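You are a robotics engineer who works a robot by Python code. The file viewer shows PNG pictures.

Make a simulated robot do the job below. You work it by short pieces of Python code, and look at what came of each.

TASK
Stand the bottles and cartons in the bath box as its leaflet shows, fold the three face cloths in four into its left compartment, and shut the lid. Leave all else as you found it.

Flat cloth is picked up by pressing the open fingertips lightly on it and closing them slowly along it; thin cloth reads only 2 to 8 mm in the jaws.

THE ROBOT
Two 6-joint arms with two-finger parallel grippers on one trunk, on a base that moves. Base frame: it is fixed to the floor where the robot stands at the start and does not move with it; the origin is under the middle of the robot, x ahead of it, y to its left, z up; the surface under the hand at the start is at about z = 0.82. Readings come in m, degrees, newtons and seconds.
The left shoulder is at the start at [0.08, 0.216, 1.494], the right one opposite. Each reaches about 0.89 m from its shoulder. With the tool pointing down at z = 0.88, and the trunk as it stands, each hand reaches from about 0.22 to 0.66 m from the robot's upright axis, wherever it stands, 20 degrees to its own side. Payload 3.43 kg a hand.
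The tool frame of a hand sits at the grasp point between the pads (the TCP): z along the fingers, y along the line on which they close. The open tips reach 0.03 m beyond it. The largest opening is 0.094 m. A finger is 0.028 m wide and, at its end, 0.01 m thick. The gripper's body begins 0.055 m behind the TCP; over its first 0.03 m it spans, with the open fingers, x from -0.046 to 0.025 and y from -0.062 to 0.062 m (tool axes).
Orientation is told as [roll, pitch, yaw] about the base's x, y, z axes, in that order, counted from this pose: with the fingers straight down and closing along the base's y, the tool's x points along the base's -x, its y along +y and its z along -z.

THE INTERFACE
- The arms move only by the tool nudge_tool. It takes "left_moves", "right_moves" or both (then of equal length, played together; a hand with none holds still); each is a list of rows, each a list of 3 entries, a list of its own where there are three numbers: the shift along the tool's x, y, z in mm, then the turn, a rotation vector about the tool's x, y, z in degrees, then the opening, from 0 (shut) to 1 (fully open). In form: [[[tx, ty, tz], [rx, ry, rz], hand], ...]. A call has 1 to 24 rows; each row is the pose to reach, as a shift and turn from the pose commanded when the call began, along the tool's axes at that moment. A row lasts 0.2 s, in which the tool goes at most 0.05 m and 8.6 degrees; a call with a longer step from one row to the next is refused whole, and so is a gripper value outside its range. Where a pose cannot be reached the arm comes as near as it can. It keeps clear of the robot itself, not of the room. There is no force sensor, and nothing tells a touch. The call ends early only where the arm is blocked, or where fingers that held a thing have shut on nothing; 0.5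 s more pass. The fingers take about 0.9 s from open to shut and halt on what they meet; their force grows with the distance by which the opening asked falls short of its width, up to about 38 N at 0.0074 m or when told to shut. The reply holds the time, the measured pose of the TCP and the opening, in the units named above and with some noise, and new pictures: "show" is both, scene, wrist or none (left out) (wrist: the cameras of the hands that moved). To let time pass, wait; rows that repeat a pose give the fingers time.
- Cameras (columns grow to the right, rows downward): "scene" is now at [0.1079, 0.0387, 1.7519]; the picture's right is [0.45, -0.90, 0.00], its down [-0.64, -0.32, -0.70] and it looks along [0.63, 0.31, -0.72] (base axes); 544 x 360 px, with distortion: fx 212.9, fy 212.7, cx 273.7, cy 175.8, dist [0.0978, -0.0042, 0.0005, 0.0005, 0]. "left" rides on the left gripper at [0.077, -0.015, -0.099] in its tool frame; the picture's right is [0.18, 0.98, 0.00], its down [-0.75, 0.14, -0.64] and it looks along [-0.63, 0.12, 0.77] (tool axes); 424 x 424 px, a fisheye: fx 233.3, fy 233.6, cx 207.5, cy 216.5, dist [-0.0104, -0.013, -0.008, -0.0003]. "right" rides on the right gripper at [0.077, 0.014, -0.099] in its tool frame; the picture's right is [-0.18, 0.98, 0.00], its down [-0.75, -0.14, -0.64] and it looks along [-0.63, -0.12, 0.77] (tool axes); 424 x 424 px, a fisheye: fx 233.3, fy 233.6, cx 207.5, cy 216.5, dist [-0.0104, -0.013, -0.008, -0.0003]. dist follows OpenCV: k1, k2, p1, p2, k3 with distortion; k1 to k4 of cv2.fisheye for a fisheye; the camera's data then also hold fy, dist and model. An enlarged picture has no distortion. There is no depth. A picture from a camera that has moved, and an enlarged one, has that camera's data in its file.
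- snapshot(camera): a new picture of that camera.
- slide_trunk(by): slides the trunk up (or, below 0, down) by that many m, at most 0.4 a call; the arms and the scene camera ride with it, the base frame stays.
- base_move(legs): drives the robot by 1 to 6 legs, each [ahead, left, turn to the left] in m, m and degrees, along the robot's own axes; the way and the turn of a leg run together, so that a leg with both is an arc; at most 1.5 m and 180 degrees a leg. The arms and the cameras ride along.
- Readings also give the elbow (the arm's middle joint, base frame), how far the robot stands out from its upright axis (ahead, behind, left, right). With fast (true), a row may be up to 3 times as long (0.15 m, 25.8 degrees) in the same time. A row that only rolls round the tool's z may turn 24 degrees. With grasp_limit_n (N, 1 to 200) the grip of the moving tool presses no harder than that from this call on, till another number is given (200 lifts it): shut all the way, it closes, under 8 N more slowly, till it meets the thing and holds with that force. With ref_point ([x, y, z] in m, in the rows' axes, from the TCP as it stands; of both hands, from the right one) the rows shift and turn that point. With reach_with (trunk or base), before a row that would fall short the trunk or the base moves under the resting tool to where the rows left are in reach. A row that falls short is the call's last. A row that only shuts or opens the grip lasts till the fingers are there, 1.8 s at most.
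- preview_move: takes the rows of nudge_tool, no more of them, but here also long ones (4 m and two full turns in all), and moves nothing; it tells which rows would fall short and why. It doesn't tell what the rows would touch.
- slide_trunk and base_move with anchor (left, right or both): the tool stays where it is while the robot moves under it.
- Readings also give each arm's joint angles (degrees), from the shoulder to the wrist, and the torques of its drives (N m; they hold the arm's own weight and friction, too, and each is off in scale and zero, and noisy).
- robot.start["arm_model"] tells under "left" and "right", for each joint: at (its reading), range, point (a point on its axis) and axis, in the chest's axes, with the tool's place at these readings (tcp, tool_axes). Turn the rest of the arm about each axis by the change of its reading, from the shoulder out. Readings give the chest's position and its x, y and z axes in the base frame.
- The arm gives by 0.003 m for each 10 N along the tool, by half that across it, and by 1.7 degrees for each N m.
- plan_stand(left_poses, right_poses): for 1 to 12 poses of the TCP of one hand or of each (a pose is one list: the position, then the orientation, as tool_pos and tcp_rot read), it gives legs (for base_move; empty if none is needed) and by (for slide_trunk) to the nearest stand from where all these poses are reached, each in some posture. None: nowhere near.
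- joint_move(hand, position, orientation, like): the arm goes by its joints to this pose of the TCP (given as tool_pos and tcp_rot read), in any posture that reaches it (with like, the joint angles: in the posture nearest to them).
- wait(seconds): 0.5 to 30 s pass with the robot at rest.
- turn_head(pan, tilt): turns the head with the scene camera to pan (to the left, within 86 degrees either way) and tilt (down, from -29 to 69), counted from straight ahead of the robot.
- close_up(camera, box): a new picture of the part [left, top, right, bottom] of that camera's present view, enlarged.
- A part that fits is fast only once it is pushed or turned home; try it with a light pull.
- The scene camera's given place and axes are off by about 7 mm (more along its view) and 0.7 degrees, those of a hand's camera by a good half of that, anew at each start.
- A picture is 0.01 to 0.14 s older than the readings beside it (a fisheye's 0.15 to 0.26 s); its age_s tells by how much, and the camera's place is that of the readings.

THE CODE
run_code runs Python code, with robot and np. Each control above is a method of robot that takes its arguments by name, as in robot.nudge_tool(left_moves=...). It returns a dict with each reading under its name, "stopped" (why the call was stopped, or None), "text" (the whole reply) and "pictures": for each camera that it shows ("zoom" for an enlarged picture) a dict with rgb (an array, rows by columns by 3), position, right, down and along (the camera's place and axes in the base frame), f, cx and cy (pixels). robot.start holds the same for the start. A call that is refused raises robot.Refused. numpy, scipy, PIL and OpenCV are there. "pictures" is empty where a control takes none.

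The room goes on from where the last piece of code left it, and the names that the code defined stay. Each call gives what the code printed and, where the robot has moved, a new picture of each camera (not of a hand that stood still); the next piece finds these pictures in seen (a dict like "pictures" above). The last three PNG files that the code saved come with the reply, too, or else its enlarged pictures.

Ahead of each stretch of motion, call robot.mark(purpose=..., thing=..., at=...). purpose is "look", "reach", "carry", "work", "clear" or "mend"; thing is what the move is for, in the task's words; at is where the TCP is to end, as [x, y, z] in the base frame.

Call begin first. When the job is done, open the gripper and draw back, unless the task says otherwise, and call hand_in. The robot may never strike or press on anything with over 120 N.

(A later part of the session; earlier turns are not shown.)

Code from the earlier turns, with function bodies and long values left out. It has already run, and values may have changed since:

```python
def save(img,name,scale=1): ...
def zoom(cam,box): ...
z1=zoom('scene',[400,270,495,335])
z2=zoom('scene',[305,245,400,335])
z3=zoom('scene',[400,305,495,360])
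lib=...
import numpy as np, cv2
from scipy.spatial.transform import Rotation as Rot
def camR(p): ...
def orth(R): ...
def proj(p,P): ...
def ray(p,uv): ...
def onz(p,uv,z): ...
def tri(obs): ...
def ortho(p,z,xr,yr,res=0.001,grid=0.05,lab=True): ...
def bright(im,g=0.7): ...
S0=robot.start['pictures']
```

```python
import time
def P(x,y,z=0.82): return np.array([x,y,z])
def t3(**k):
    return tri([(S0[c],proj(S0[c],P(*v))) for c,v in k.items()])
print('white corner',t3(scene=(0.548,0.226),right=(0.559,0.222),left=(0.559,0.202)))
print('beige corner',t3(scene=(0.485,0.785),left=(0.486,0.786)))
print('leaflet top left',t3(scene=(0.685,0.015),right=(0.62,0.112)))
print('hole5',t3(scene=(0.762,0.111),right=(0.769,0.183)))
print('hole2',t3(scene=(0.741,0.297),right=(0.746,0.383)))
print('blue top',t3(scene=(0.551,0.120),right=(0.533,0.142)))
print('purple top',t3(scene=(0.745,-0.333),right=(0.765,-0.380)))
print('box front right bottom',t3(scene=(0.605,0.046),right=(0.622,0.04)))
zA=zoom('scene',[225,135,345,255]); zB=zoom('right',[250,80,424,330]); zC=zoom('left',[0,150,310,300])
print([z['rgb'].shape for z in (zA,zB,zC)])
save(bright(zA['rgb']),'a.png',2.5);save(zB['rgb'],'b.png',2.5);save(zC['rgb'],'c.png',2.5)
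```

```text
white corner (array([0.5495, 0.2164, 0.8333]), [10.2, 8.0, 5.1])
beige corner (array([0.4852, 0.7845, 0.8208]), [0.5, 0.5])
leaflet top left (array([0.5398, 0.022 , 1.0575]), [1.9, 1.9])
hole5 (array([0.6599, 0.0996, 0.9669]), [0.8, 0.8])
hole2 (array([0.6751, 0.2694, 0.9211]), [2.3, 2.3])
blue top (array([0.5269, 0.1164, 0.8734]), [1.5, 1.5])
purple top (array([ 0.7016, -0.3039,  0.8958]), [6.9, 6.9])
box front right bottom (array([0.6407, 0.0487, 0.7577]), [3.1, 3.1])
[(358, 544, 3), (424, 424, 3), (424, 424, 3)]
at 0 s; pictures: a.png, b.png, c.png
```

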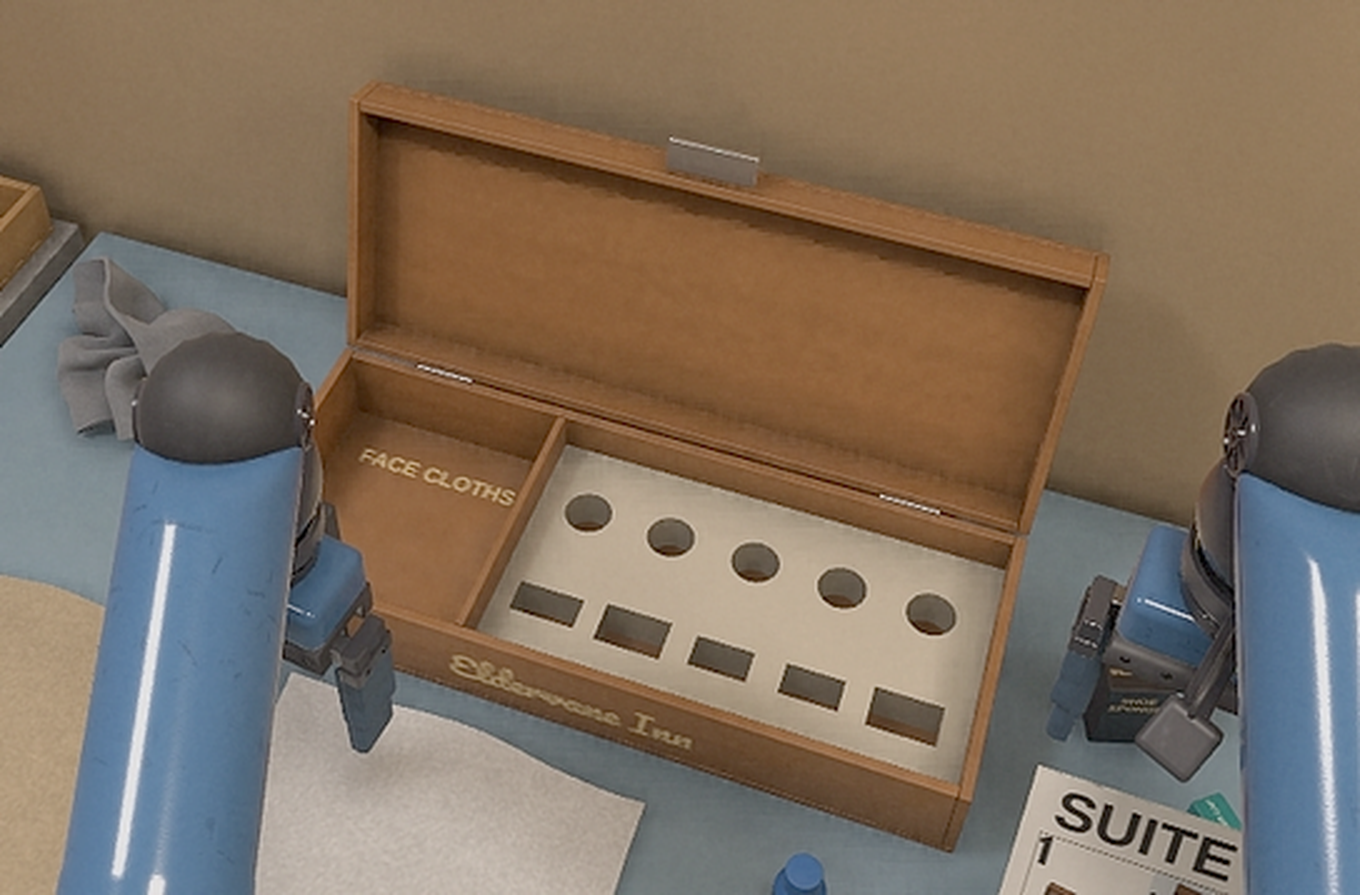

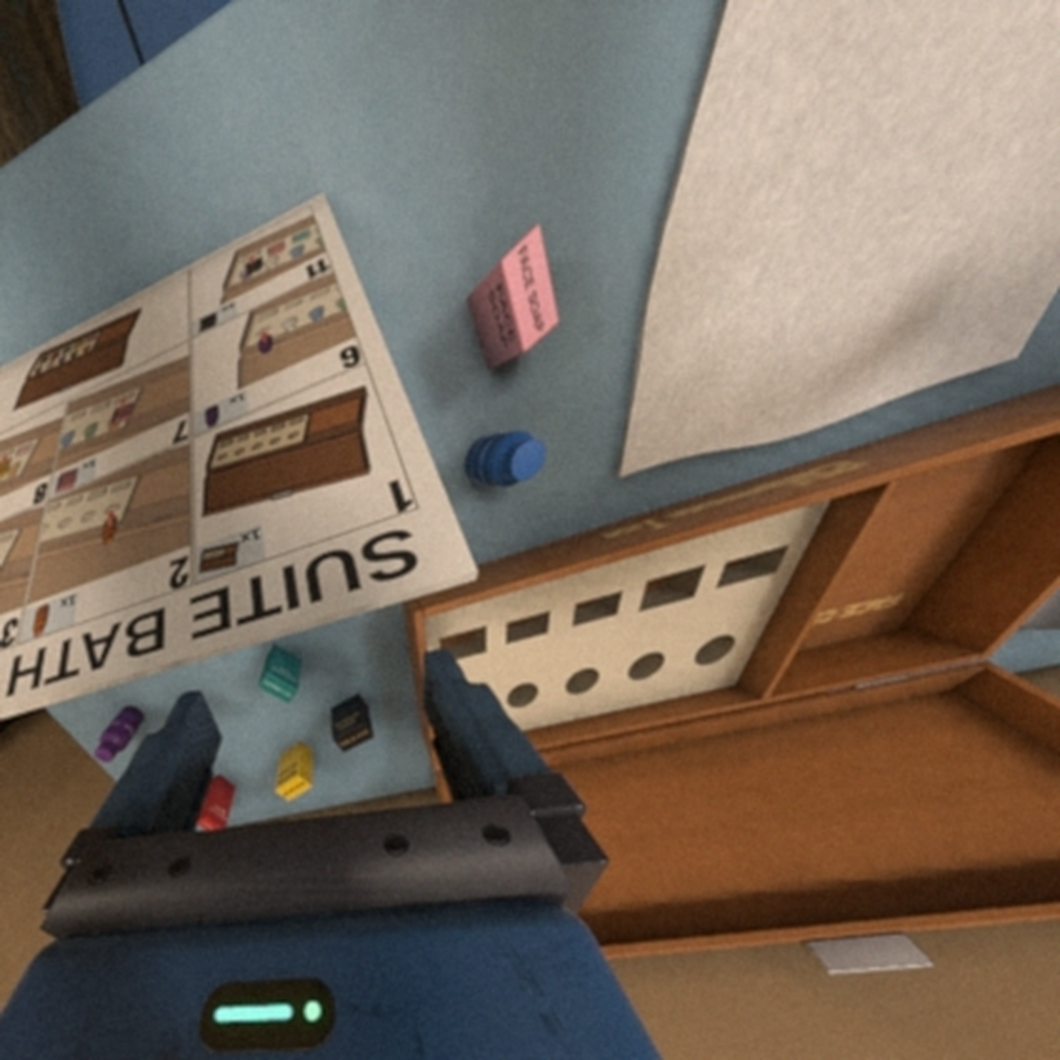

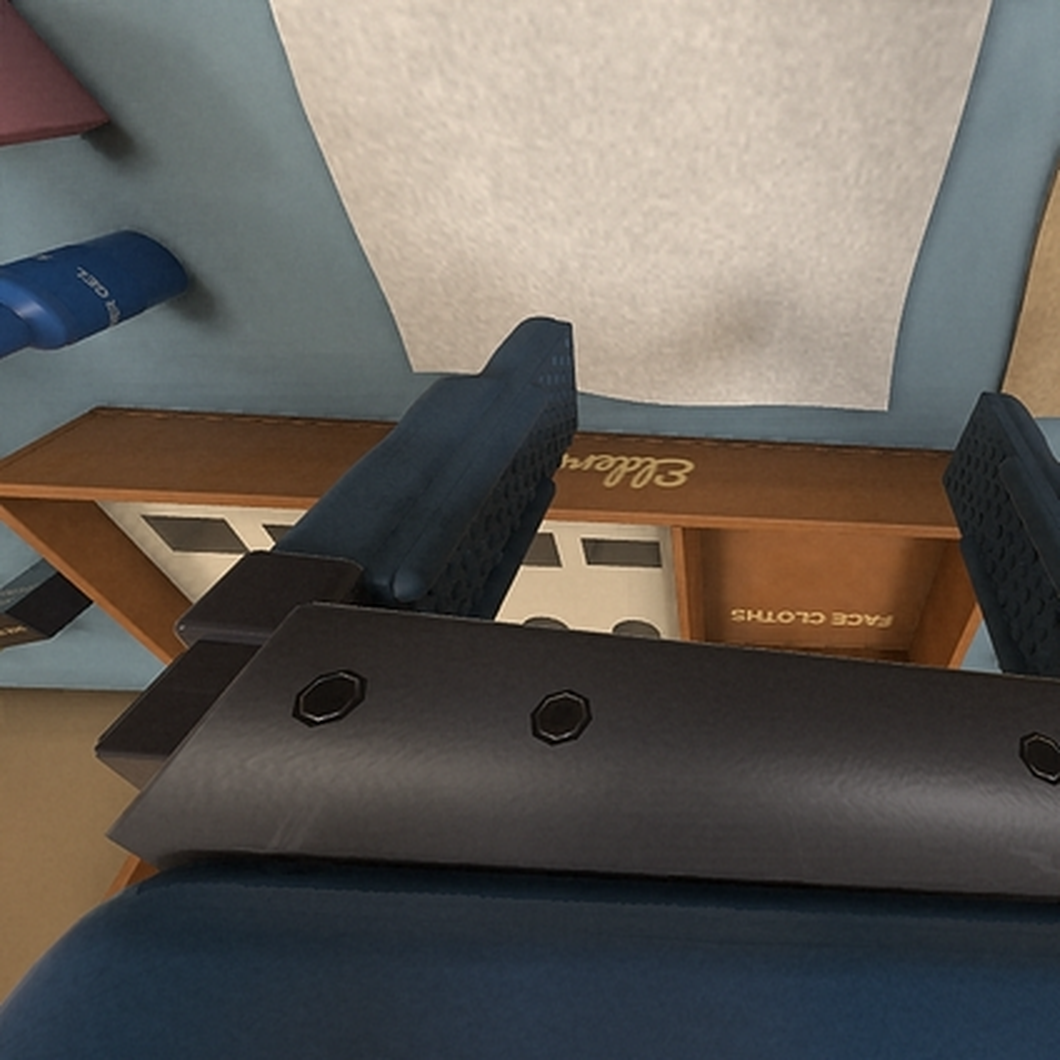

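```python
lib2=r'''
from scipy.optimize import least_squares
R0=np.diag([-1.,1,-1])
def rpy2R(r): return Rot.from_euler('xyz',r,degrees=True).as_matrix()@R0
def R2rpy(R): return Rot.from_matrix(R@R0.T).as_euler('xyz',degrees=True)
CAL={c:np.zeros(6) for c in ('scene','left','right')}
def tag(p,cam,parent):
    p=dict(p); p['cam']=cam; p['PR']=orth(camR(parent)).T; return p
def fix(p,e=None):
    e=CAL[p['cam']] if e is None else e
    PR=p['PR']; D=PR@Rot.from_rotvec(np.radians(e[3:])).as_matrix()@PR.T
    q=dict(p); q['position']=np.asarray(p['position'])+PR@e[:3]/1000
    for k in ('right','down','along'): q[k]=D@np.asarray(p[k])
    return q
def U(u,v,s): return np.array([(u+.5)/s-.5,(v+.5)/s-.5])
'''
open('lib2.py','w').write(lib2); exec(lib2)
zA=tag(zA,'scene',S0['scene']); zB=tag(zB,'right',S0['right']); zC=tag(zC,'left',S0['left'])
OBS=[]
def add(p,s,sig=0.6,**k):
    for n,(u,v) in k.items(): OBS.append((n,p,U(u,v,s),sig))
add(zA,2.5,h1=(588,512),h2=(670,537),h3=(756,562),h4=(842,588),h5=(931,614),r1=(546,604),r2=(633,631),r3=(721,659),r4=(811,688),r5=(905,717),wFR=(644,802),bFRb=(951,852),blue=(803,866),latL=(669,138),latR=(760,157),lfTL=(1038,766),divB=(562,420))
add(zB,2.5,h1=(714,650),h2=(646,666),h3=(582,681),h4=(523,695),r1=(752,566),r2=(670,586),r3=(597,607),r4=(528,627),wFR=(620,477),wFL=(1017,357),blue=(526,462),latR=(828,973),latL=(933,966),lfTL=(478,578),divB=(768,696))
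add(zC,2.5,r5=(190,535),r1=(621,552),wFR=(413,372),wFL=(888,409),bFRb=(97,407))
S0t={c:tag(S0[c],c,S0[c]) for c in S0}
OBS.append(('bgFL',S0t['scene'],proj(S0['scene'],P(0.485,0.785)),0.5)); OBS.append(('bgFL',S0t['left'],proj(S0['left'],P(0.486,0.786)),0.7))
def BA(OBS,extra=None,verbose=True):
    names=sorted({o[0] for o in OBS if sum(q[0]==o[0] for q in OBS)>1}); cams=['scene','left','right']
    X0=[tri([(fix(o[1]),o[2]) for o in OBS if o[0]==n])[0] for n in names]
    ob=[o for o in OBS if o[0] in names]
    views={}
    for o in ob: views.setdefault(id(o[1]),[]).append(o)
    def res(x):
        E=dict(zip(cams,x[:18].reshape(3,6))); X=dict(zip(names,x[18:].reshape(-1,3)/1000)); r=[]
        for v in views.values():
            p=v[0][1]; uv=proj(fix(p,E[p['cam']]),np.array([X[o[0]] for o in v]))
            r.append(((uv-np.array([o[2] for o in v]))/np.array([o[3] for o in v])[:,None]).ravel())
        r.append(E['scene']/[4,4,6,.45,.45,.45]); r.append(E['left']/[2.2,2.2,3,.3,.3,.3]); r.append(E['right']/[2.2,2.2,3,.3,.3,.3])
        if extra: r.append(np.array(extra(X)))
        return np.concatenate(r)
    x0=np.concatenate([np.concatenate([CAL[c] for c in cams]),np.ravel(X0)*1000])
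    s=least_squares(res,x0,loss='soft_l1',f_scale=2)
    cov=np.linalg.inv(s.jac.T@s.jac); sd=np.sqrt(np.diag(cov))
    E=dict(zip(cams,s.x[:18].reshape(3,6))); X=dict(zip(names,s.x[18:].reshape(-1,3)/1000))
    if verbose:
        print('rms',np.sqrt(np.mean(s.fun**2)))
        for i,c in enumerate(cams): print(c,E[c].round(2),sd[6*i:6*i+6].round(2))
        for i,n in enumerate(names): print(n,X[n],sd[18+3*i:21+3*i].round(1),[round(float(np.linalg.norm(proj(fix(o[1],E[o[1]['cam']]),X[n])-o[2])),1) for o in ob if o[0]==n])
    return E,X
def ex(X):
    hs=[X[n][2] for n in X if n[0] in 'hr' and len(n)==2]
    return [(h-np.mean(hs))/0.0003 for h in hs]+[(X['wFR'][2]-X['bFRb'][2]-0.002)/0.001,(X['wFL'][2]-X['bFRb'][2]-0.002)/0.001,(X['bgFL'][2]-X['bFRb'][2]-0.002)/0.001]
E,X=BA(OBS,ex); CAL.update(E)
```

```text
rms 0.48953864529952984
scene [ 2.5  -1.31  1.68  0.14  0.22 -0.63] [3.71 3.16 4.59 0.2  0.22 0.24]
left [ 0.42  0.54  4.23 -0.04  0.07  0.25] [2.05 1.91 3.22 0.28 0.21 0.2 ]
right [-0.66 -1.03 -5.19  0.14  0.26 -0.07] [1.94 1.85 3.32 0.23 0.26 0.21]
bFRb [0.6077 0.0386 0.8316] [3.4 2.4 4.1] [0.4, 0.4]
bgFL [0.484  0.7651 0.8337] [3.6 5.9 4.2] [0.2, 0.2]
blue [0.5224 0.1079 0.905 ] [2.8 2.1 4.4] [0.5, 0.7]
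divB [0.7502 0.3773 0.9017] [4.3 3.2 4.4] [0.0, 0.1]
h1 [0.7099 0.3363 0.8688] [3.8 2.6 4. ] [0.0, 0.0]
h2 [0.7166 0.2775 0.8688] [3.9 2.4 4. ] [0.1, 0.1]
h3 [0.7239 0.218  0.8688] [3.9 2.3 4. ] [0.2, 0.2]
h4 [0.7307 0.1597 0.8688] [3.9 2.2 4. ] [0.3, 0.4]
latL [0.8328 0.3431 1.1068] [4.5 3.  3.2] [0.3, 0.3]
latR [0.841  0.2856 1.1066] [4.6 2.9 3.2] [0.5, 0.5]
lfTL [0.5287 0.0154 1.0851] [2.9 2.1 4.2] [0.2, 0.1]
r1 [0.6312 0.3273 0.8686] [3.3 2.3 3.9] [0.3, 0.4, 0.7]
r2 [0.6378 0.2669 0.8687] [3.4 2.3 4. ] [0.4, 0.6]
r3 [0.6448 0.2086 0.8688] [3.4 2.1 4. ] [0.1, 0.1]
r4 [0.6519 0.15   0.8688] [3.4 2.1 4. ] [0.2, 0.3]
r5 [0.6591 0.09   0.8689] [3.5 2.2 3.9] [0.5, 0.6]
wFL [0.5294 0.4639 0.8337] [3.1 2.9 4.2] [0.3, 0.2]
wFR [0.5515 0.2161 0.8345] [2.9 1.9 4.1] [0.4, 0.5, 0.5]
at 0 s; pictures: none, as the robot has not moved
```

```python
z1=zoom('right',[0,0,424,60]); z2=zoom('left',[0,0,424,60]); z3=zoom('scene',[150,200,544,360])
save(bright(np.rot90(z1['rgb'],2)),'a.png',2);save(bright(np.rot90(z2['rgb'],2)),'b.png',2);save(bright(z3['rgb'],.6),'c.png',2)
for z in (z1,z2,z3): print({a:b for a,b in z.items() if a!='rgb'})
for pos in ([0.86,-0.33,0.905],[0.70,-0.30,0.905],[0.71,0.336,0.915]):
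    r=robot.plan_stand(right_poses=[pos+[0,0,0]]); print(r['text'])
```

```text
{'position': array([ 0.4981, -0.0256,  1.1883]), 'right': array([ 0.1817,  0.9834, -0.0013]), 'down': array([ 0.7524, -0.1382,  0.6441]), 'along': array([ 0.6332, -0.118 , -0.765 ]), 'f': 98.8, 'cx': 211.8, 'cy': 211.8, 'age_s': 0.202}
{'position': array([0.3796, 0.3774, 1.0983]), 'right': array([-0.1848,  0.9827, -0.0017]), 'down': array([0.7529, 0.1428, 0.6425]), 'along': array([ 0.6317,  0.1175, -0.7663]), 'f': 98.8, 'cx': 211.8, 'cy': 211.8, 'age_s': 0.185}
{'position': array([0.1079, 0.0387, 1.7519]), 'right': array([ 0.4455, -0.8953,  0.    ]), 'down': array([-0.6406, -0.3188, -0.6986]), 'along': array([ 0.6254,  0.3112, -0.7156]), 'f': 320.7, 'cx': 180.7, 'cy': 95.8, 'age_s': 0.103}
legs: [[0.15, -0.15, 0.0], [0.0, 0.0, 30.0]]
by: -0.2
legs: [[0.15, -0.075, 0.0]]
by: -0.1
legs: [[0.15, 0.3, 0.0]]
by: -0.2
at 0 s; pictures: scene, a.png, b.png, c.png
```

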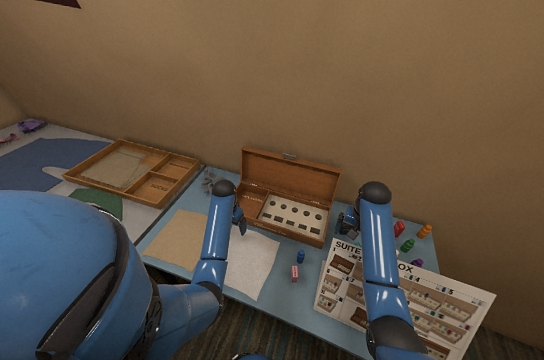

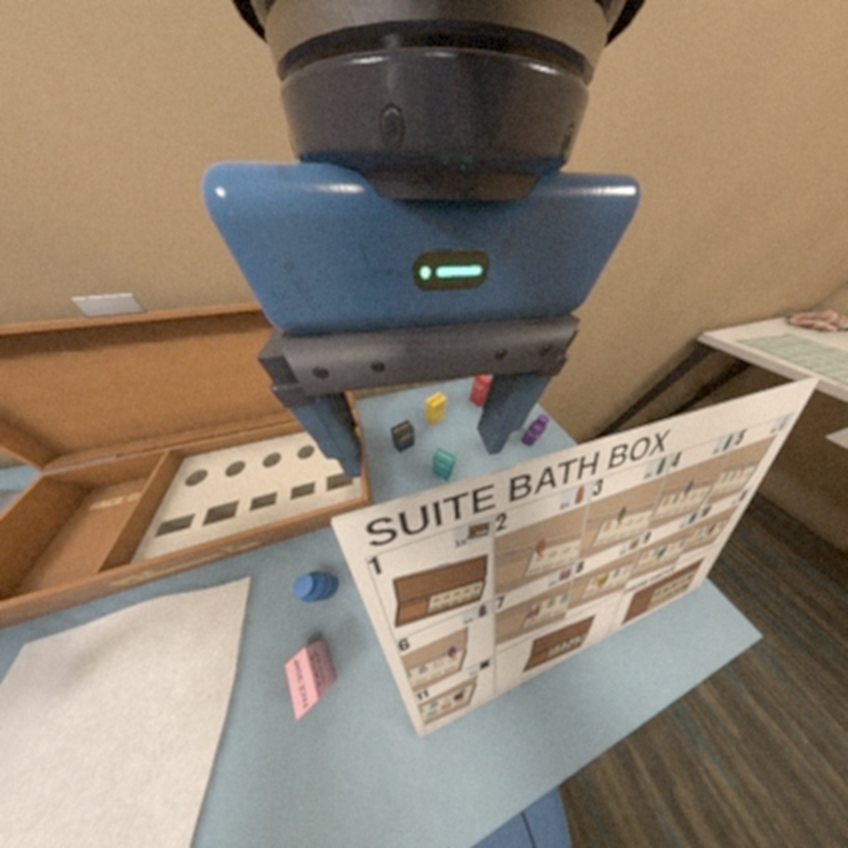

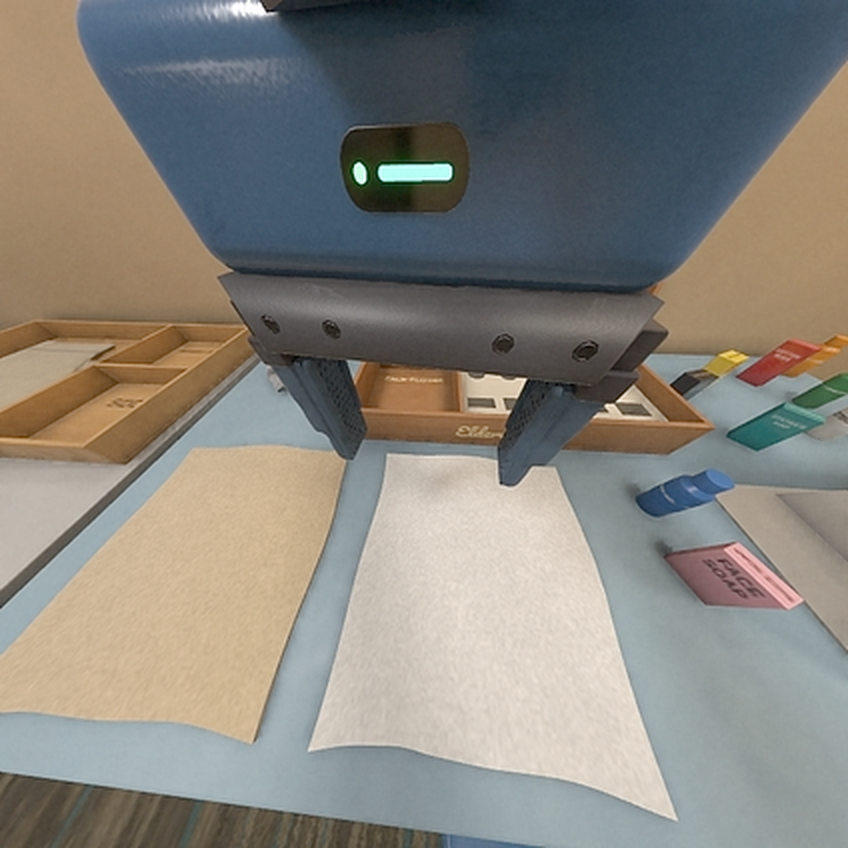

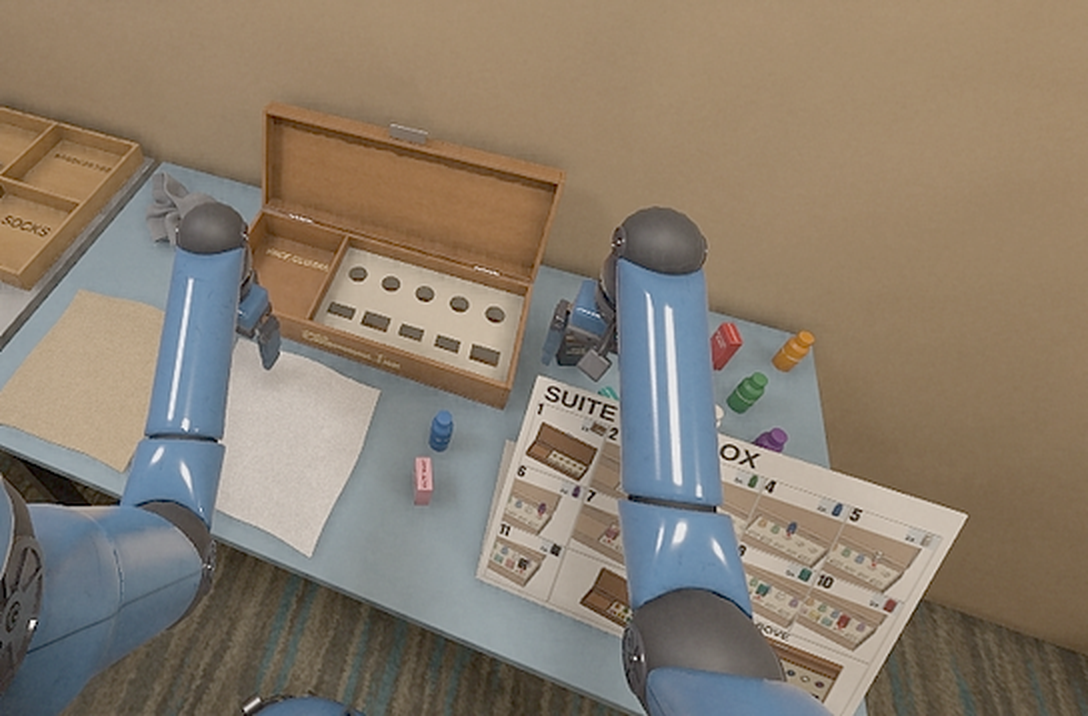

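```python
robot.mark(purpose='look',thing='bottles, cartons and the table edge',at=[0.5757,-0.0402,1.0896])
r=robot.turn_head(pan=0,tilt=66); print(r['text'])
S1=r['pictures']['scene']; print({a:b for a,b in S1.items() if a!='rgb'})
z3=zoom('scene',[60,60,484,360]); save(bright(z3['rgb'],.6),'c.png',2)
```

```text
t: 1.3
left_tool_pos: [0.4572, 0.3922, 0.9995]
left_tcp_rot: [-0.1, 0.0, 0.0]
left_gripper_width: 0.0941
left_joint angles: [25.1, 10.5, 0.0, 97.1, 0.1, -107.6, -25.1]
left_joint torques: [-0.5, 12.46, 0.39, 7.31, 0.01, -0.03, 0.0]
left_elbow: [0.173, 0.259, 1.144]
right_tool_pos: [0.5756, -0.0403, 1.0896]
right_tcp_rot: [-0.1, -0.1, 0.1]
right_gripper_width: 0.0941
right_joint angles: [-19.5, 31.2, 0.0, 82.3, -0.1, -113.3, 19.4]
right_joint torques: [-0.2, 18.82, 0.3, 7.72, 0.08, 0.2, 0.07]
right_elbow: [0.287, -0.142, 1.203]
trunk travel left (down, up): [-0.825, 0.015]
robot x, y, heading: [0.0008, -0.0053, 0.1]
stands out: [0.62, 0.33, 0.45, 0.31]
chest position: [0.0002, 0.0001, 1.4935]
chest axes: [[1.0, 0.0, -0.0002], [0.0, 1.0, -0.0001], [0.0002, 0.0001, 1.0]]
head pan, tilt: [0.1, 66.1]
{'position': array([0.093 , 0.0002, 1.7251]), 'right': array([ 0.0013, -1.    ,  0.0001]), 'down': array([-0.914 , -0.0012, -0.4057]), 'along': array([ 0.4057,  0.0005, -0.914 ]), 'f': 212.9, 'cx': 273.7, 'cy': 175.8, 'fy': 212.7, 'dist': array([ 0.0978, -0.0042,  0.0005,  0.0005,  0.    ]), 'model': 'radial', 'age_s': 0.112}
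at 1 s; pictures: scene, c.png
```

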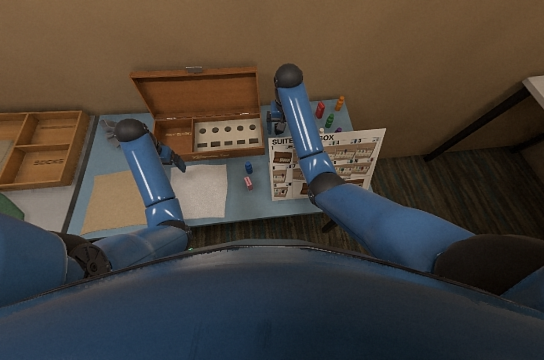

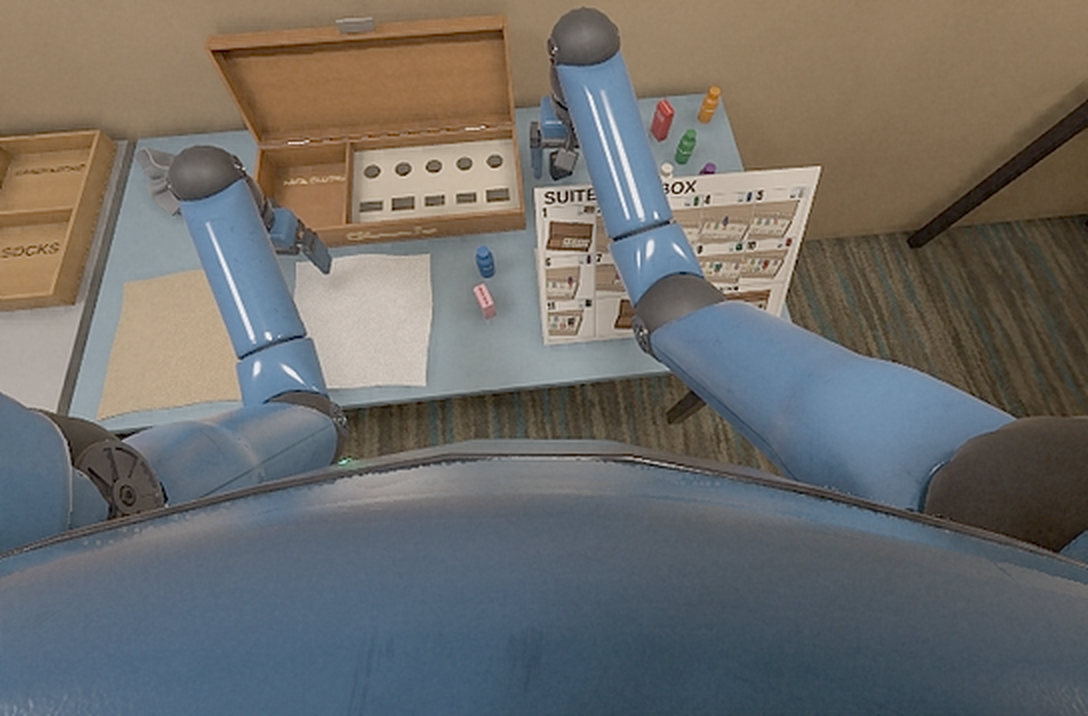

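```python
def zoomt(cam,box):
    s=robot.snapshot(camera=cam)['pictures'][cam]
    return tag(robot.close_up(camera=cam,box=box)['pictures']['zoom'],cam,s)
zD=zoomt('scene',[270,80,392,160]); zE=zoomt('left',[0,190,70,270]); zF=zoomt('right',[70,130,270,290])
print({a:b for a,b in zE.items() if a!='rgb'})
save(bright(zD['rgb']),'a.png',2.5);save(zE['rgb'],'b.png',2.5);save(zF['rgb'],'c.png',2.5)
```

```text
{'position': array([0.3796, 0.3774, 1.0984]), 'right': array([-0.1848,  0.9827, -0.0017]), 'down': array([0.7528, 0.1427, 0.6426]), 'along': array([ 0.6318,  0.1176, -0.7662]), 'f': 644.7, 'cx': 858.4, 'cy': 154.6, 'age_s': 0.161, 'cam': 'left', 'PR': array([[-0.1849,  0.7528,  0.6318],
       [ 0.9828,  0.1427,  0.1175],
       [-0.0017,  0.6426, -0.7662]])}
at 1 s; pictures: a.png, b.png, c.png
```

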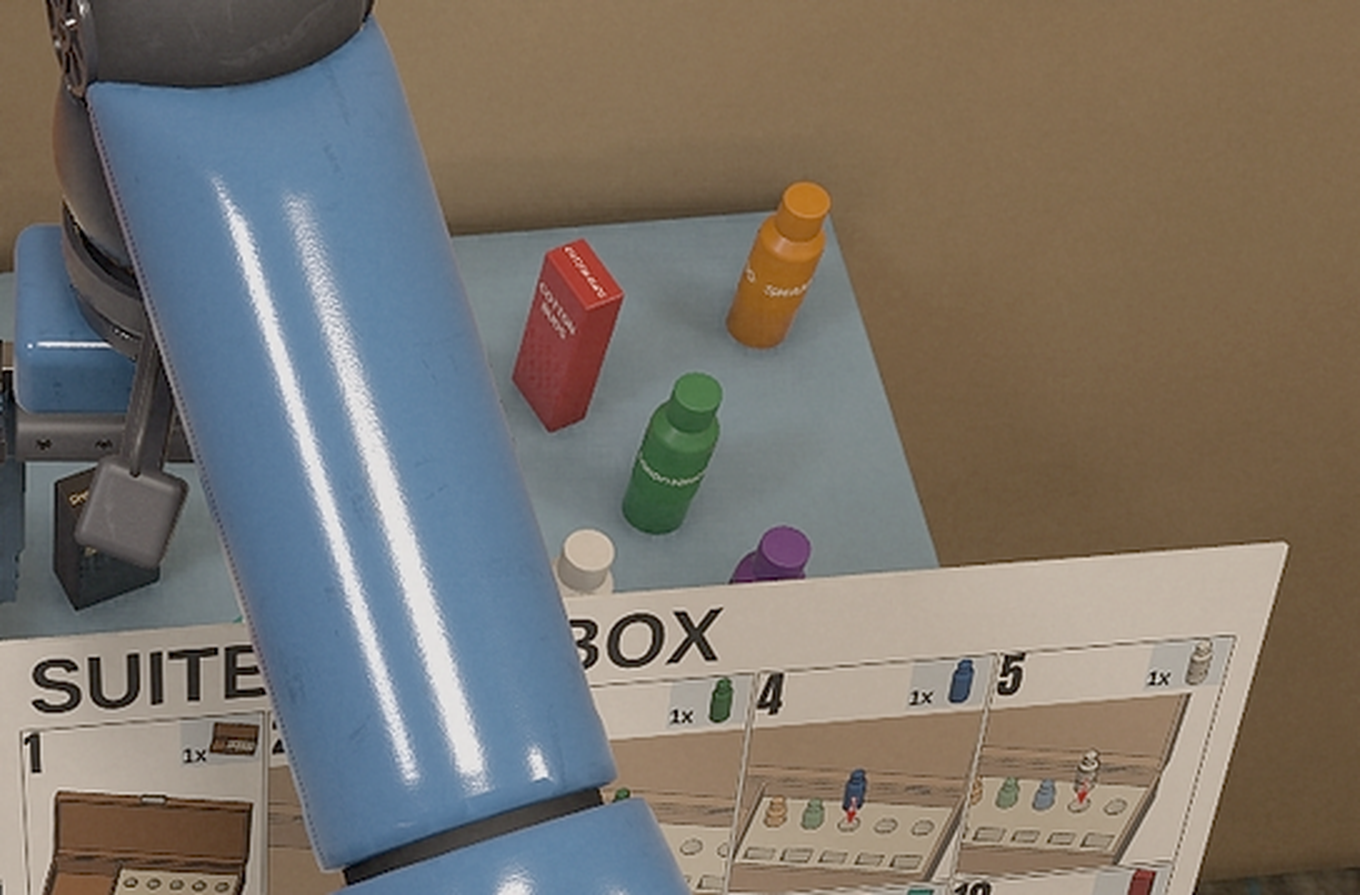

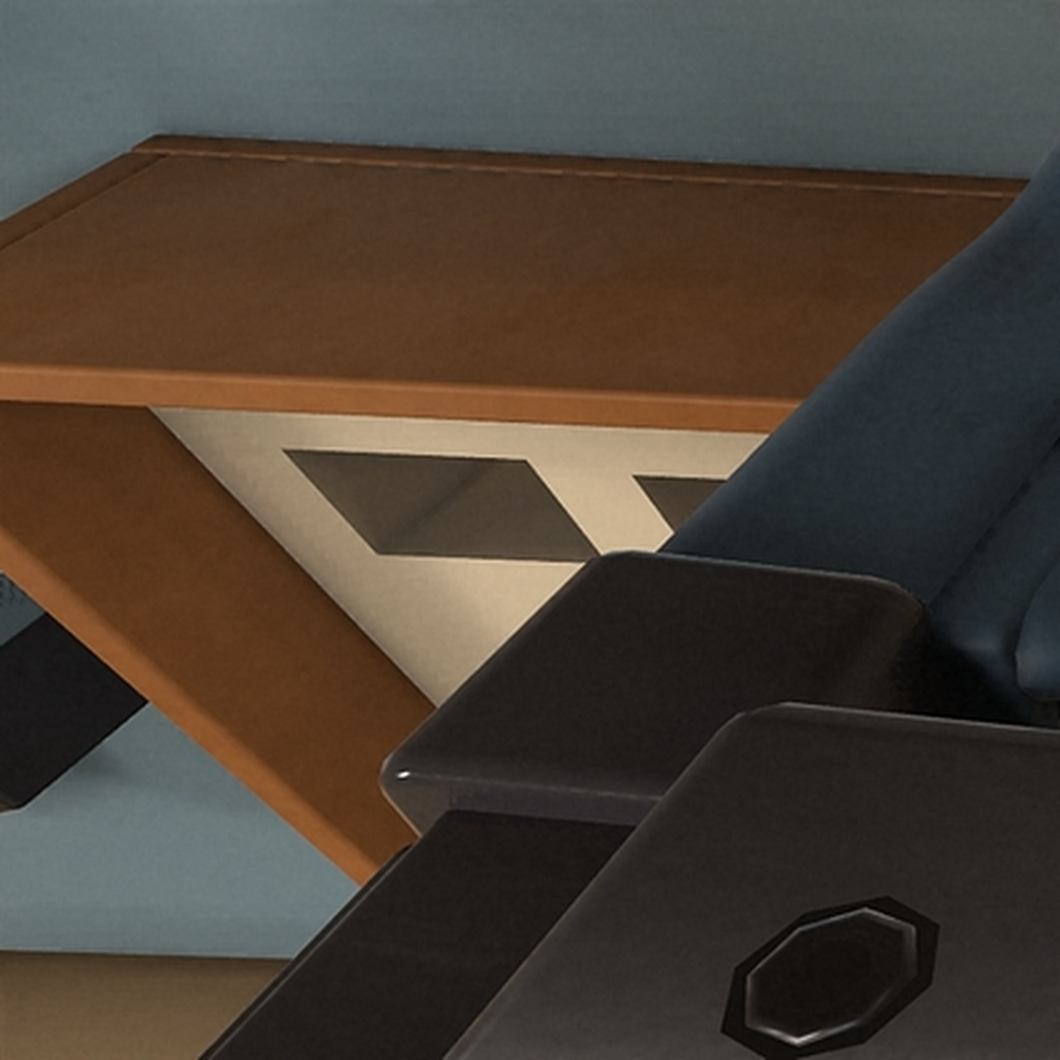

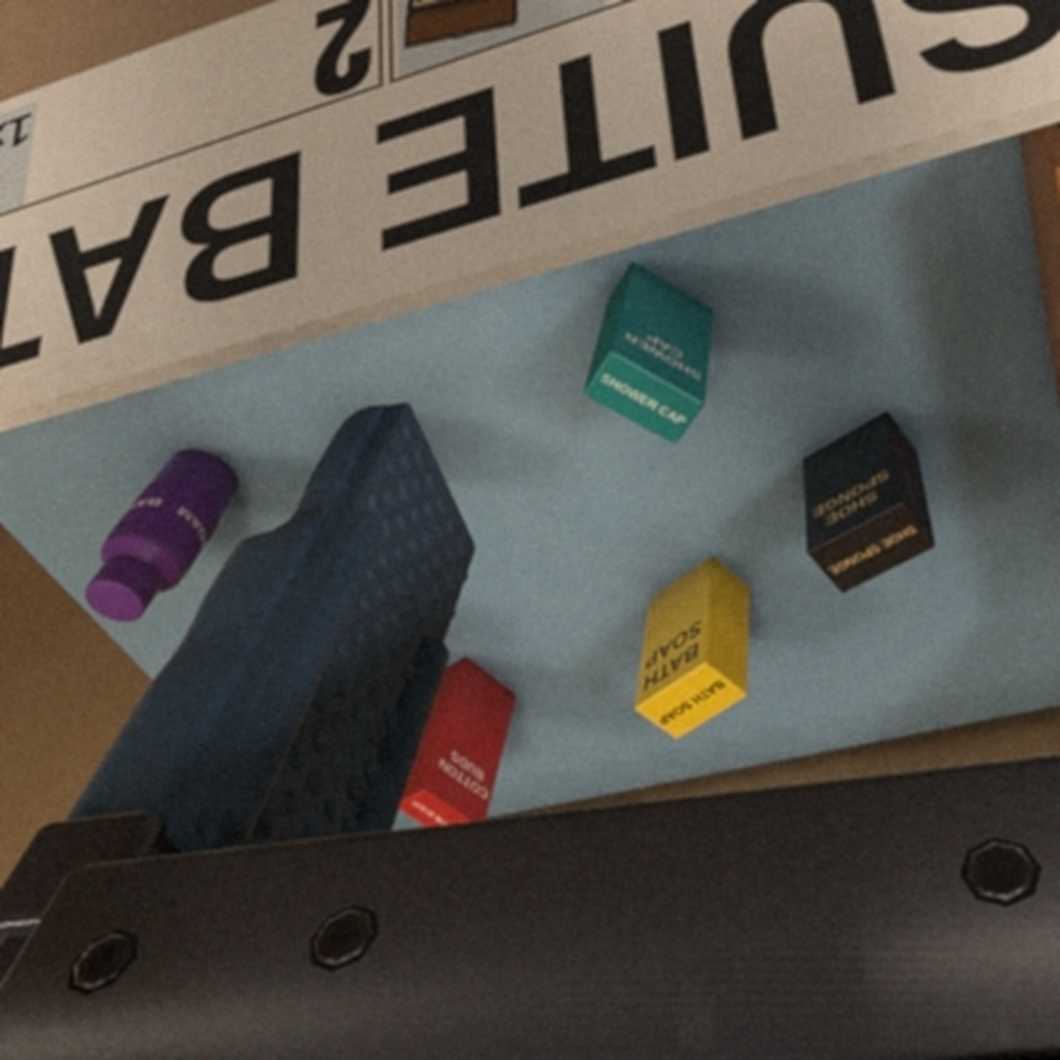

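```python
zG=zoomt('left',[0,0,424,424]); zH=zoomt('scene',[180,105,275,200]); zI=zoomt('right',[285,40,424,210])
save(zG['rgb'][212:424,0:212],'a.png',5);save(bright(zH['rgb']),'b.png',2.5);save(zI['rgb'],'c.png',2.5)
```

```text
at 1 s; pictures: a.png, b.png, c.png
```

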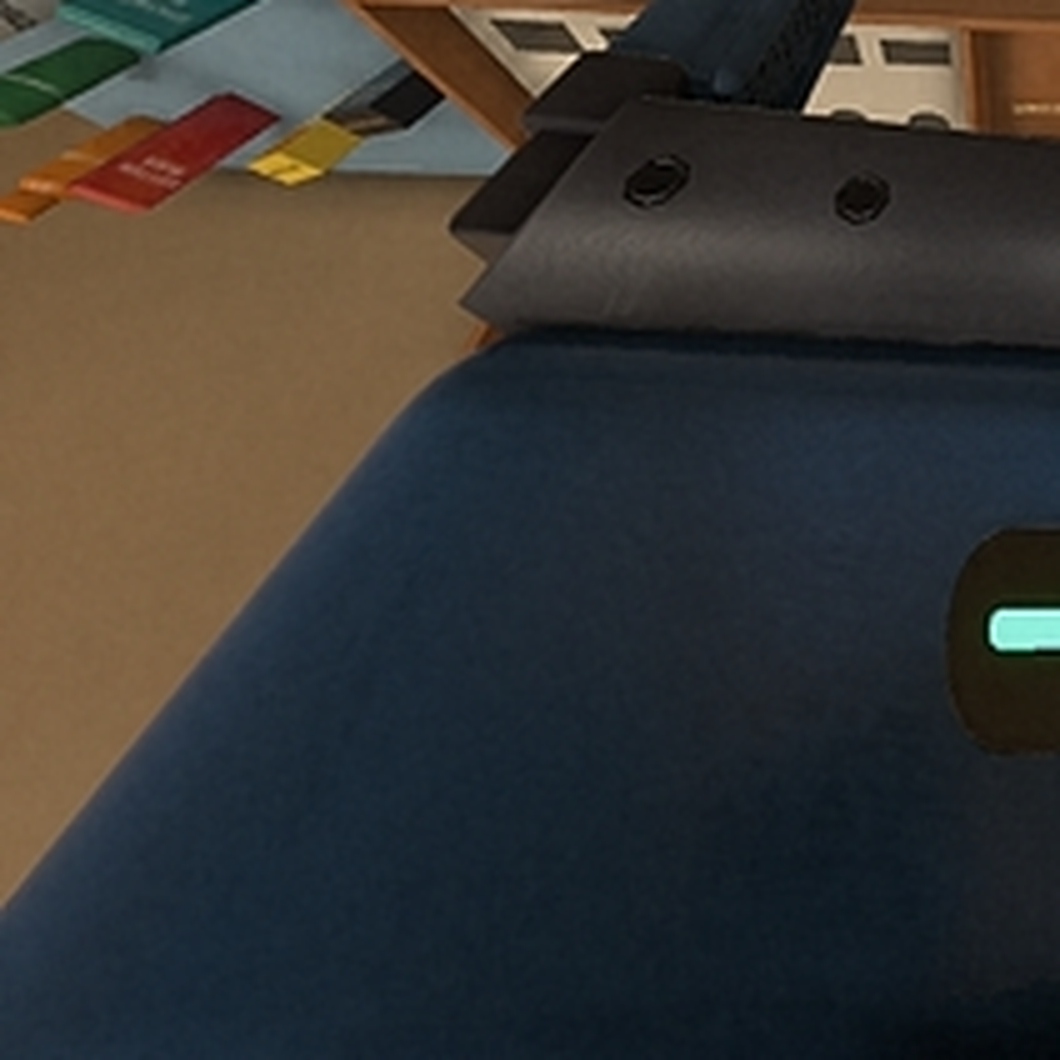

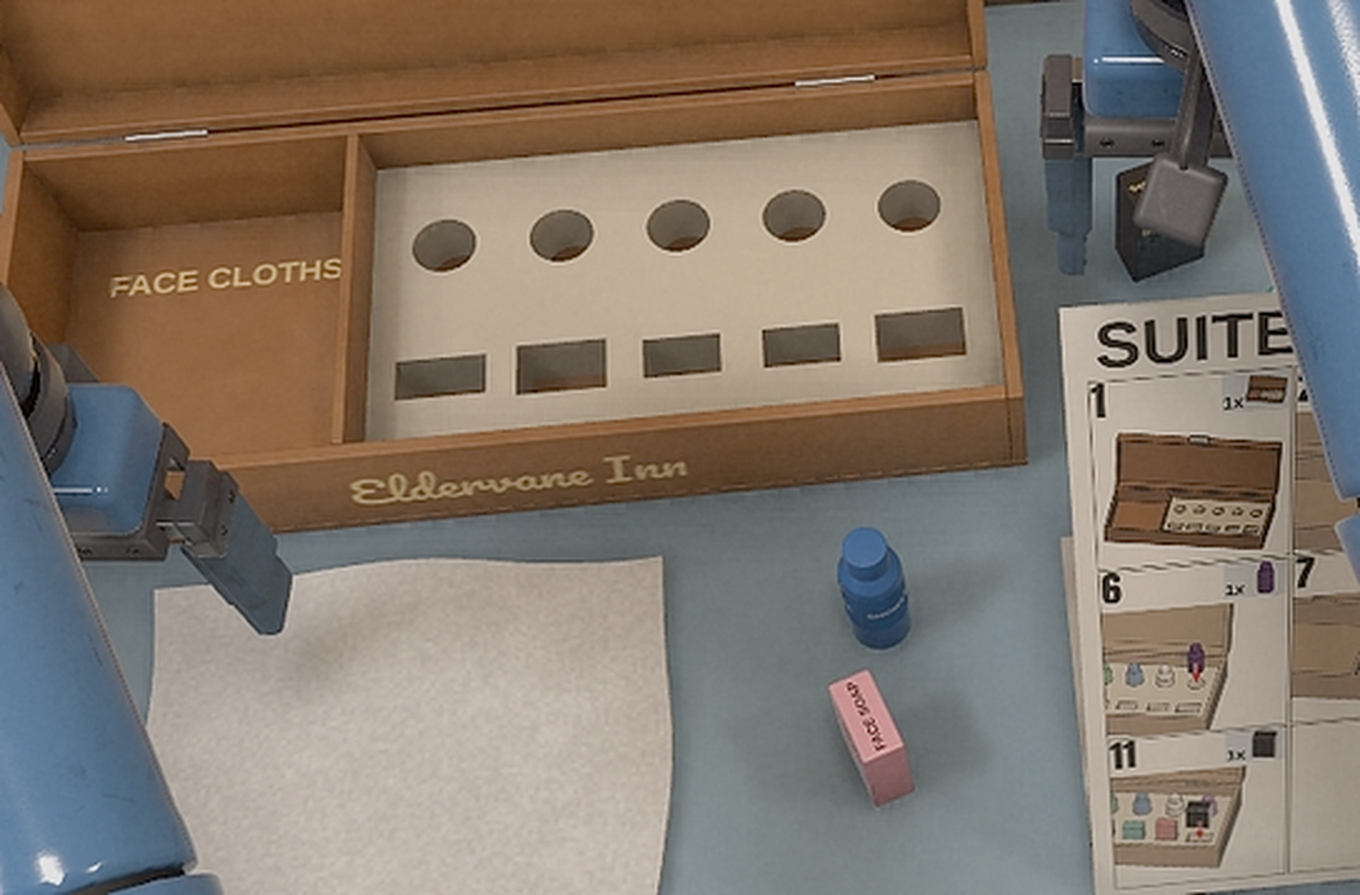

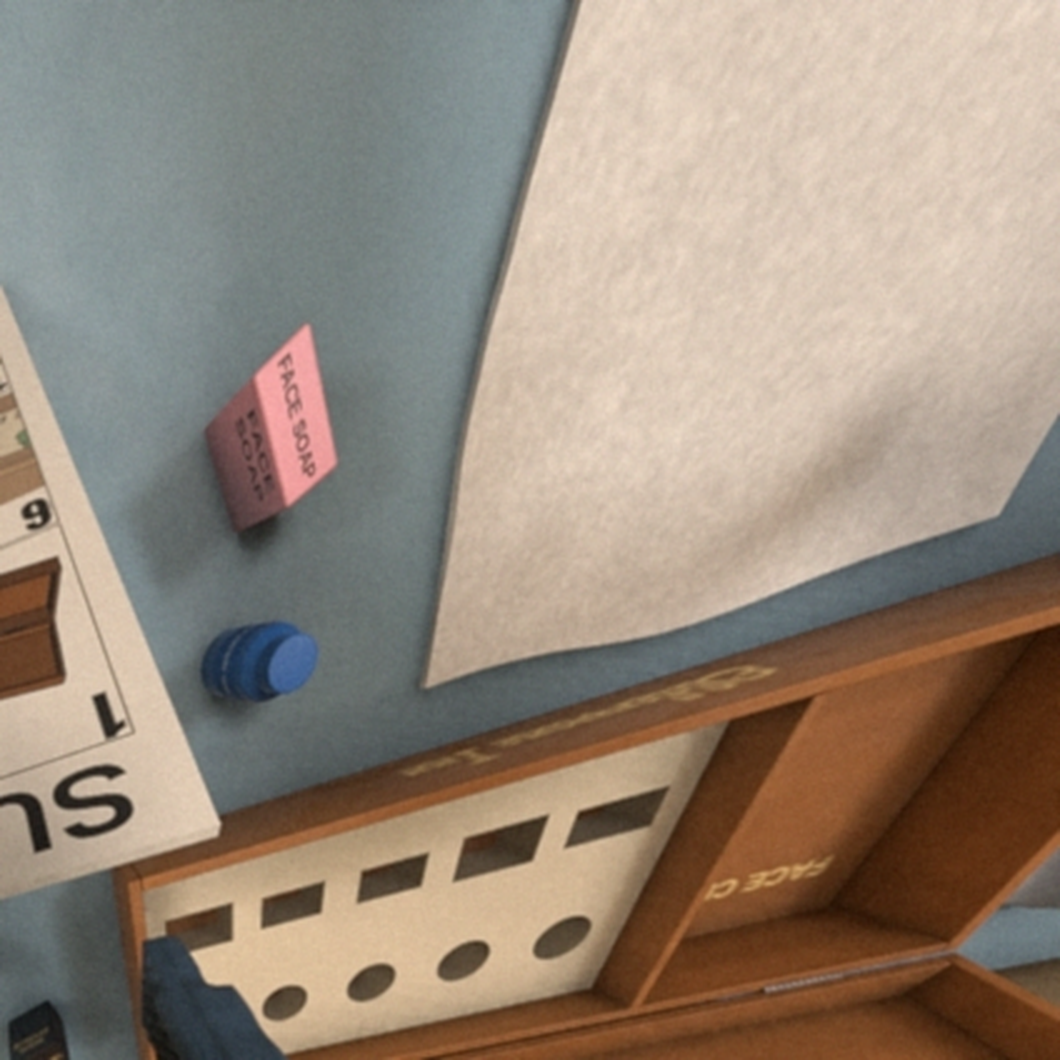

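```python
add(zH,2.5,wFR=(662,556),wFL=(154,590),bFRb=(1027,464),blue=(864,547),lfTL=(1059,308),pk1=(829,685),pk2=(867,670),pk3=(904,742),pk4=(864,758),bFRt=(1023,395),divB=(352,137),blkb=(1137,281))
add(zI,2.5,wFR=(425,686),wFL=(1000,514),blue=(293,664),pk1=(337,463),pk2=(286,508),pk3=(254,378),pk4=(308,323),lfTL=(219,828),bFRt=(121,869),blkb=(48,1001))
add(zD,2.5,orange=(806,201),green=(697,391),white=(588,549),purple=(784,547),lfTR=(1287,543),blkb=(78,609),rdb=(552,431),rd1=(545,254),rd2=(584,239),rd3=(623,293),rd4=(584,309))
add(zF,2.5,purple=(115,598),blkb=(887,412),rdb=(466,657),rd4=(417,790))
def Ug(u,v): return U(u,v,5)+[0,212]
for n,(u,v) in dict(orange=(18,216),rdb=(226,93)).items(): OBS.append((n,zG,Ug(u,v),0.7))
HOLES=['h1','h2','h3','h4','h5','r1','r2','r3','r4','r5']
X['h5']=2*X['h4']-X['h3']
def findhole(p,n,dbg=None):
    c=X[n]; q=fix(p); a=np.radians(6.7); ex_=np.array([np.cos(a),np.sin(a),0]); ey_=np.array([-np.sin(a),np.cos(a),0])
    res=0.0002; g=np.arange(-130,131)*res; gy=np.arange(-145,146)*res
    W=c+g[:,None,None]*ex_+gy[None,:,None]*ey_
    uv=proj(q,W).astype(np.float32); H,Wd=p['rgb'].shape[:2]
    if uv[...,0].min()<0 or uv[...,1].min()<0 or uv[...,0].max()>Wd-1 or uv[...,1].max()>H-1: return None
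    im=cv2.remap(np.ascontiguousarray(p['rgb']),uv[...,0],uv[...,1],cv2.INTER_CUBIC)
    gr=cv2.GaussianBlur(im[...,1].astype(np.float32),(0,0),1.5)
    hi=np.percentile(gr,75); lo=np.median(gr[105:155,115:175]); m=(gr<(hi+lo)/2).astype(np.uint8)
    k,lab=cv2.connectedComponents(m); l=lab[130,145]
    if l==0 or hi-lo<25: return None
    mm=(lab==l); ii,jj=np.nonzero(mm)
    if ii.min()==0 or jj.min()==0 or ii.max()==260 or jj.max()==290: return None
    cc=c+(ii.mean()-130)*res*ex_+(jj.mean()-145)*res*ey_
    sz=np.array([ii.std(),jj.std()])*res*1000*(4 if n[0]=='h' else 12**.5)
    fill=mm.sum()*0.04/(sz[0]*sz[1]*(np.pi/4 if n[0]=='h' else 1))
    if abs(fill-1)>0.02: return None
    return proj(q,cc),sz,cc
def addholes(p,sig=0.3,names=HOLES):
    global OBS
    OBS=[o for o in OBS if not(o[1] is p and o[0] in HOLES)]
    for n in names:
        f=findhole(p,n)
        if f: OBS.append((n,p,f[0],sig)); print(n,f[1].round(1),((f[2]-X[n])*1000).round(1)[:2],end=' | ')
    print()
for p in (zA,zB,zC,zE,zH,zI): addholes(p)
def ex(X):
    hs=[X[n][2] for n in X if n in HOLES]; t=X['bFRb'][2]
    return [(h-np.mean(hs))/0.0002 for h in hs]+[(X[n][2]-t-0.002)/0.001 for n in('wFR','wFL','bgFL')]+[(X[n][2]-t)/0.0007 for n in('blkb','rdb')]+[(t-0.82)/0.008]
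E,X=BA(OBS,ex); CAL.update(E)
```

```text
h1 [32.4 32.5] [-0.4 -0. ] | h2 [32.3 32.1] [ 0.1 -0.1] | h3 [32.3 32.2] [-0.   0.4] | h4 [32.5 32.2] [ 0.4 -0.1] | h5 [32.2 32.6] [ 0.8 -0.8] | r2 [28.6 44.4] [0.4 1. ] | r3 [22.6 38.4] [0.5 0.4] | r4 [22.7 38.4] [0.5 0.1] | r5 [28.5 44.6] [0.4 0.9] | 
h1 [31.3 32. ] [-0.   0.3] | h2 [30.4 31.1] [ 0.2 -0.4] | h3 [30.7 31.2] [-0.1  0.1] | h4 [30.4 30.8] [-0.1  0. ] | r1 [21.3 45.6] [0.6 0.3] | r2 [26.8 42.9] [1.  0.1] | r3 [21.1 37.3] [ 1.  -0.4] | r4 [21.3 37.2] [ 0.9 -0.4] | 


h1 [32.4 32.4] [-2.2  0.4] | h2 [32.2 32.4] [-1.8  0.3] | h3 [32.3 32.3] [-2.   0.9] | h4 [32.3 32.3] [-1.7  0.4] | h5 [32.3 32.4] [-1.3 -0.1] | r2 [28.6 44.5] [-1.4  1.6] | r3 [22.7 38.5] [-1.3  1. ] | r4 [22.7 38.5] [-1.4  0.6] | r5 [28.5 44.6] [-1.5  1.6] | 
h1 [31.6 32.3] [0.4 0.6] | h2 [31.3 31.6] [0.6 0.1] | h3 [31.3 31.4] [0.3 0.6] | h4 [31.1 31.3] [0.5 0.2] | r1 [21.7 45.1] [0.9 0.1] | r2 [27.3 43.4] [1.4 0.5] | r3 [21.6 37.6] [ 1.4 -0.1] | r4 [21.7 37.5] [ 1.4 -0. ] | 
rms 0.763488375834293
scene [ 3.87 -1.81  0.14  0.19  0.21 -0.45] [2.41 2.53 1.48 0.16 0.14 0.09]
left [ 0.69  0.56  8.04 -0.02  0.16  0.41] [1.69 1.65 3.66 0.25 0.18 0.14]
right [ 1.11 -0.08 -7.71  0.08 -0.64 -0.06] [1.79 1.73 3.48 0.18 0.16 0.08]
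bFRb [0.6109 0.0376 0.8258] [3.5 2.1 4.4] [0.2, 0.4, 0.5]
bFRt [0.5963 0.0341 0.9135] [4.3 2.4 6.9] [1.6, 4.1]
bgFL [0.4883 0.772  0.8279] [3.2 4.7 4.5] [0.1, 0.2]
blkb [ 0.7238 -0.0182  0.8258] [4.2 2.4 4.4] [0.7, 0.6, 0.3, 0.7]
blue [0.5222 0.1072 0.9039] [2.9 1.8 4.3] [1.5, 0.8, 0.6, 0.5]
divB [0.7594 0.3819 0.8928] [4.3 2.6 4.6] [0.6, 0.1, 0.4]
h1 [0.717  0.3393 0.8604] [3.9 2.2 4.3] [0.1, 0.1, 0.1, 0.2]
h2 [0.724  0.2795 0.8604] [4.  2.1 4.3] [0.1, 0.1, 0.0, 0.1]
h3 [0.731  0.2198 0.8604] [4.  2.  4.3] [0.0, 0.1, 0.0, 0.1]
h4 [0.738  0.1602 0.8604] [4.1 2.  4.3] [0.0, 0.1, 0.1, 0.1]
h5 [0.7449 0.1006 0.8604] [4.1 2.1 4.3] [0.0, 0.0]
latL [0.8392 0.344  1.1036] [4.6 2.6 3.4] [0.4, 0.4]
latR [0.8464 0.2857 1.1041] [4.7 2.5 3.4] [0.3, 0.4]
lfTL [0.527  0.0148 1.089 ] [3.  1.9 3.7] [0.4, 1.3, 0.2, 0.5]
orange [ 0.8916 -0.3409  0.9025] [5.7 4.  4.8] [0.1, 0.8]
pk1 [0.4617 0.1215 0.8832] [2.6 1.8 4.3] [0.1, 0.1]
pk2 [0.4703 0.105  0.8808] [2.7 1.8 4.4] [0.0, 0.0]
pk3 [0.434  0.0861 0.8834] [2.5 1.7 4.3] [0.1, 0.1]
pk4 [0.4256 0.1031 0.8842] [2.5 1.7 4.3] [0.3, 0.2]
purple [ 0.7025 -0.3084  0.9047] [4.3 3.5 4.6] [0.0, 0.0]
r1 [0.6374 0.3309 0.8604] [3.5 2.1 4.3] [0.2, 0.1]
r2 [0.6444 0.2702 0.8604] [3.5 1.9 4.3] [0.1, 0.2, 0.1, 0.0]
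r3 [0.6514 0.2105 0.8604] [3.6 1.9 4.3] [0.0, 0.2, 0.1, 0.0]
r4 [0.6584 0.1509 0.8604] [3.6 1.9 4.3] [0.0, 0.2, 0.0, 0.0]
r5 [0.6654 0.0911 0.8604] [3.7 2.  4.3] [0.0, 0.0]
rd4 [ 0.8159 -0.233   0.9163] [5.2 3.4 4.9] [0.5, 0.5]
rdb [ 0.8253 -0.2372  0.8259] [4.9 3.4 4.5] [0.5, 0.8, 0.7]
wFL [0.5338 0.466  0.8275] [3.  2.3 4.5] [0.5, 0.4, 0.2, 0.4]
wFR [0.554  0.2168 0.8296] [3.1 1.7 4.3] [0.6, 0.2, 0.7, 0.1, 0.5]
at 1 s; pictures: none, as the robot has not moved
```

```python
zL=zoomt('left',[40,135,370,330]); zR=zoomt('right',[70,140,350,310])
save(bright(zL['rgb'],.55),'a.png',2.5);save(bright(zR['rgb'],.55),'b.png',2.5)
```

```text
at 1 s; pictures: a.png, b.png
```

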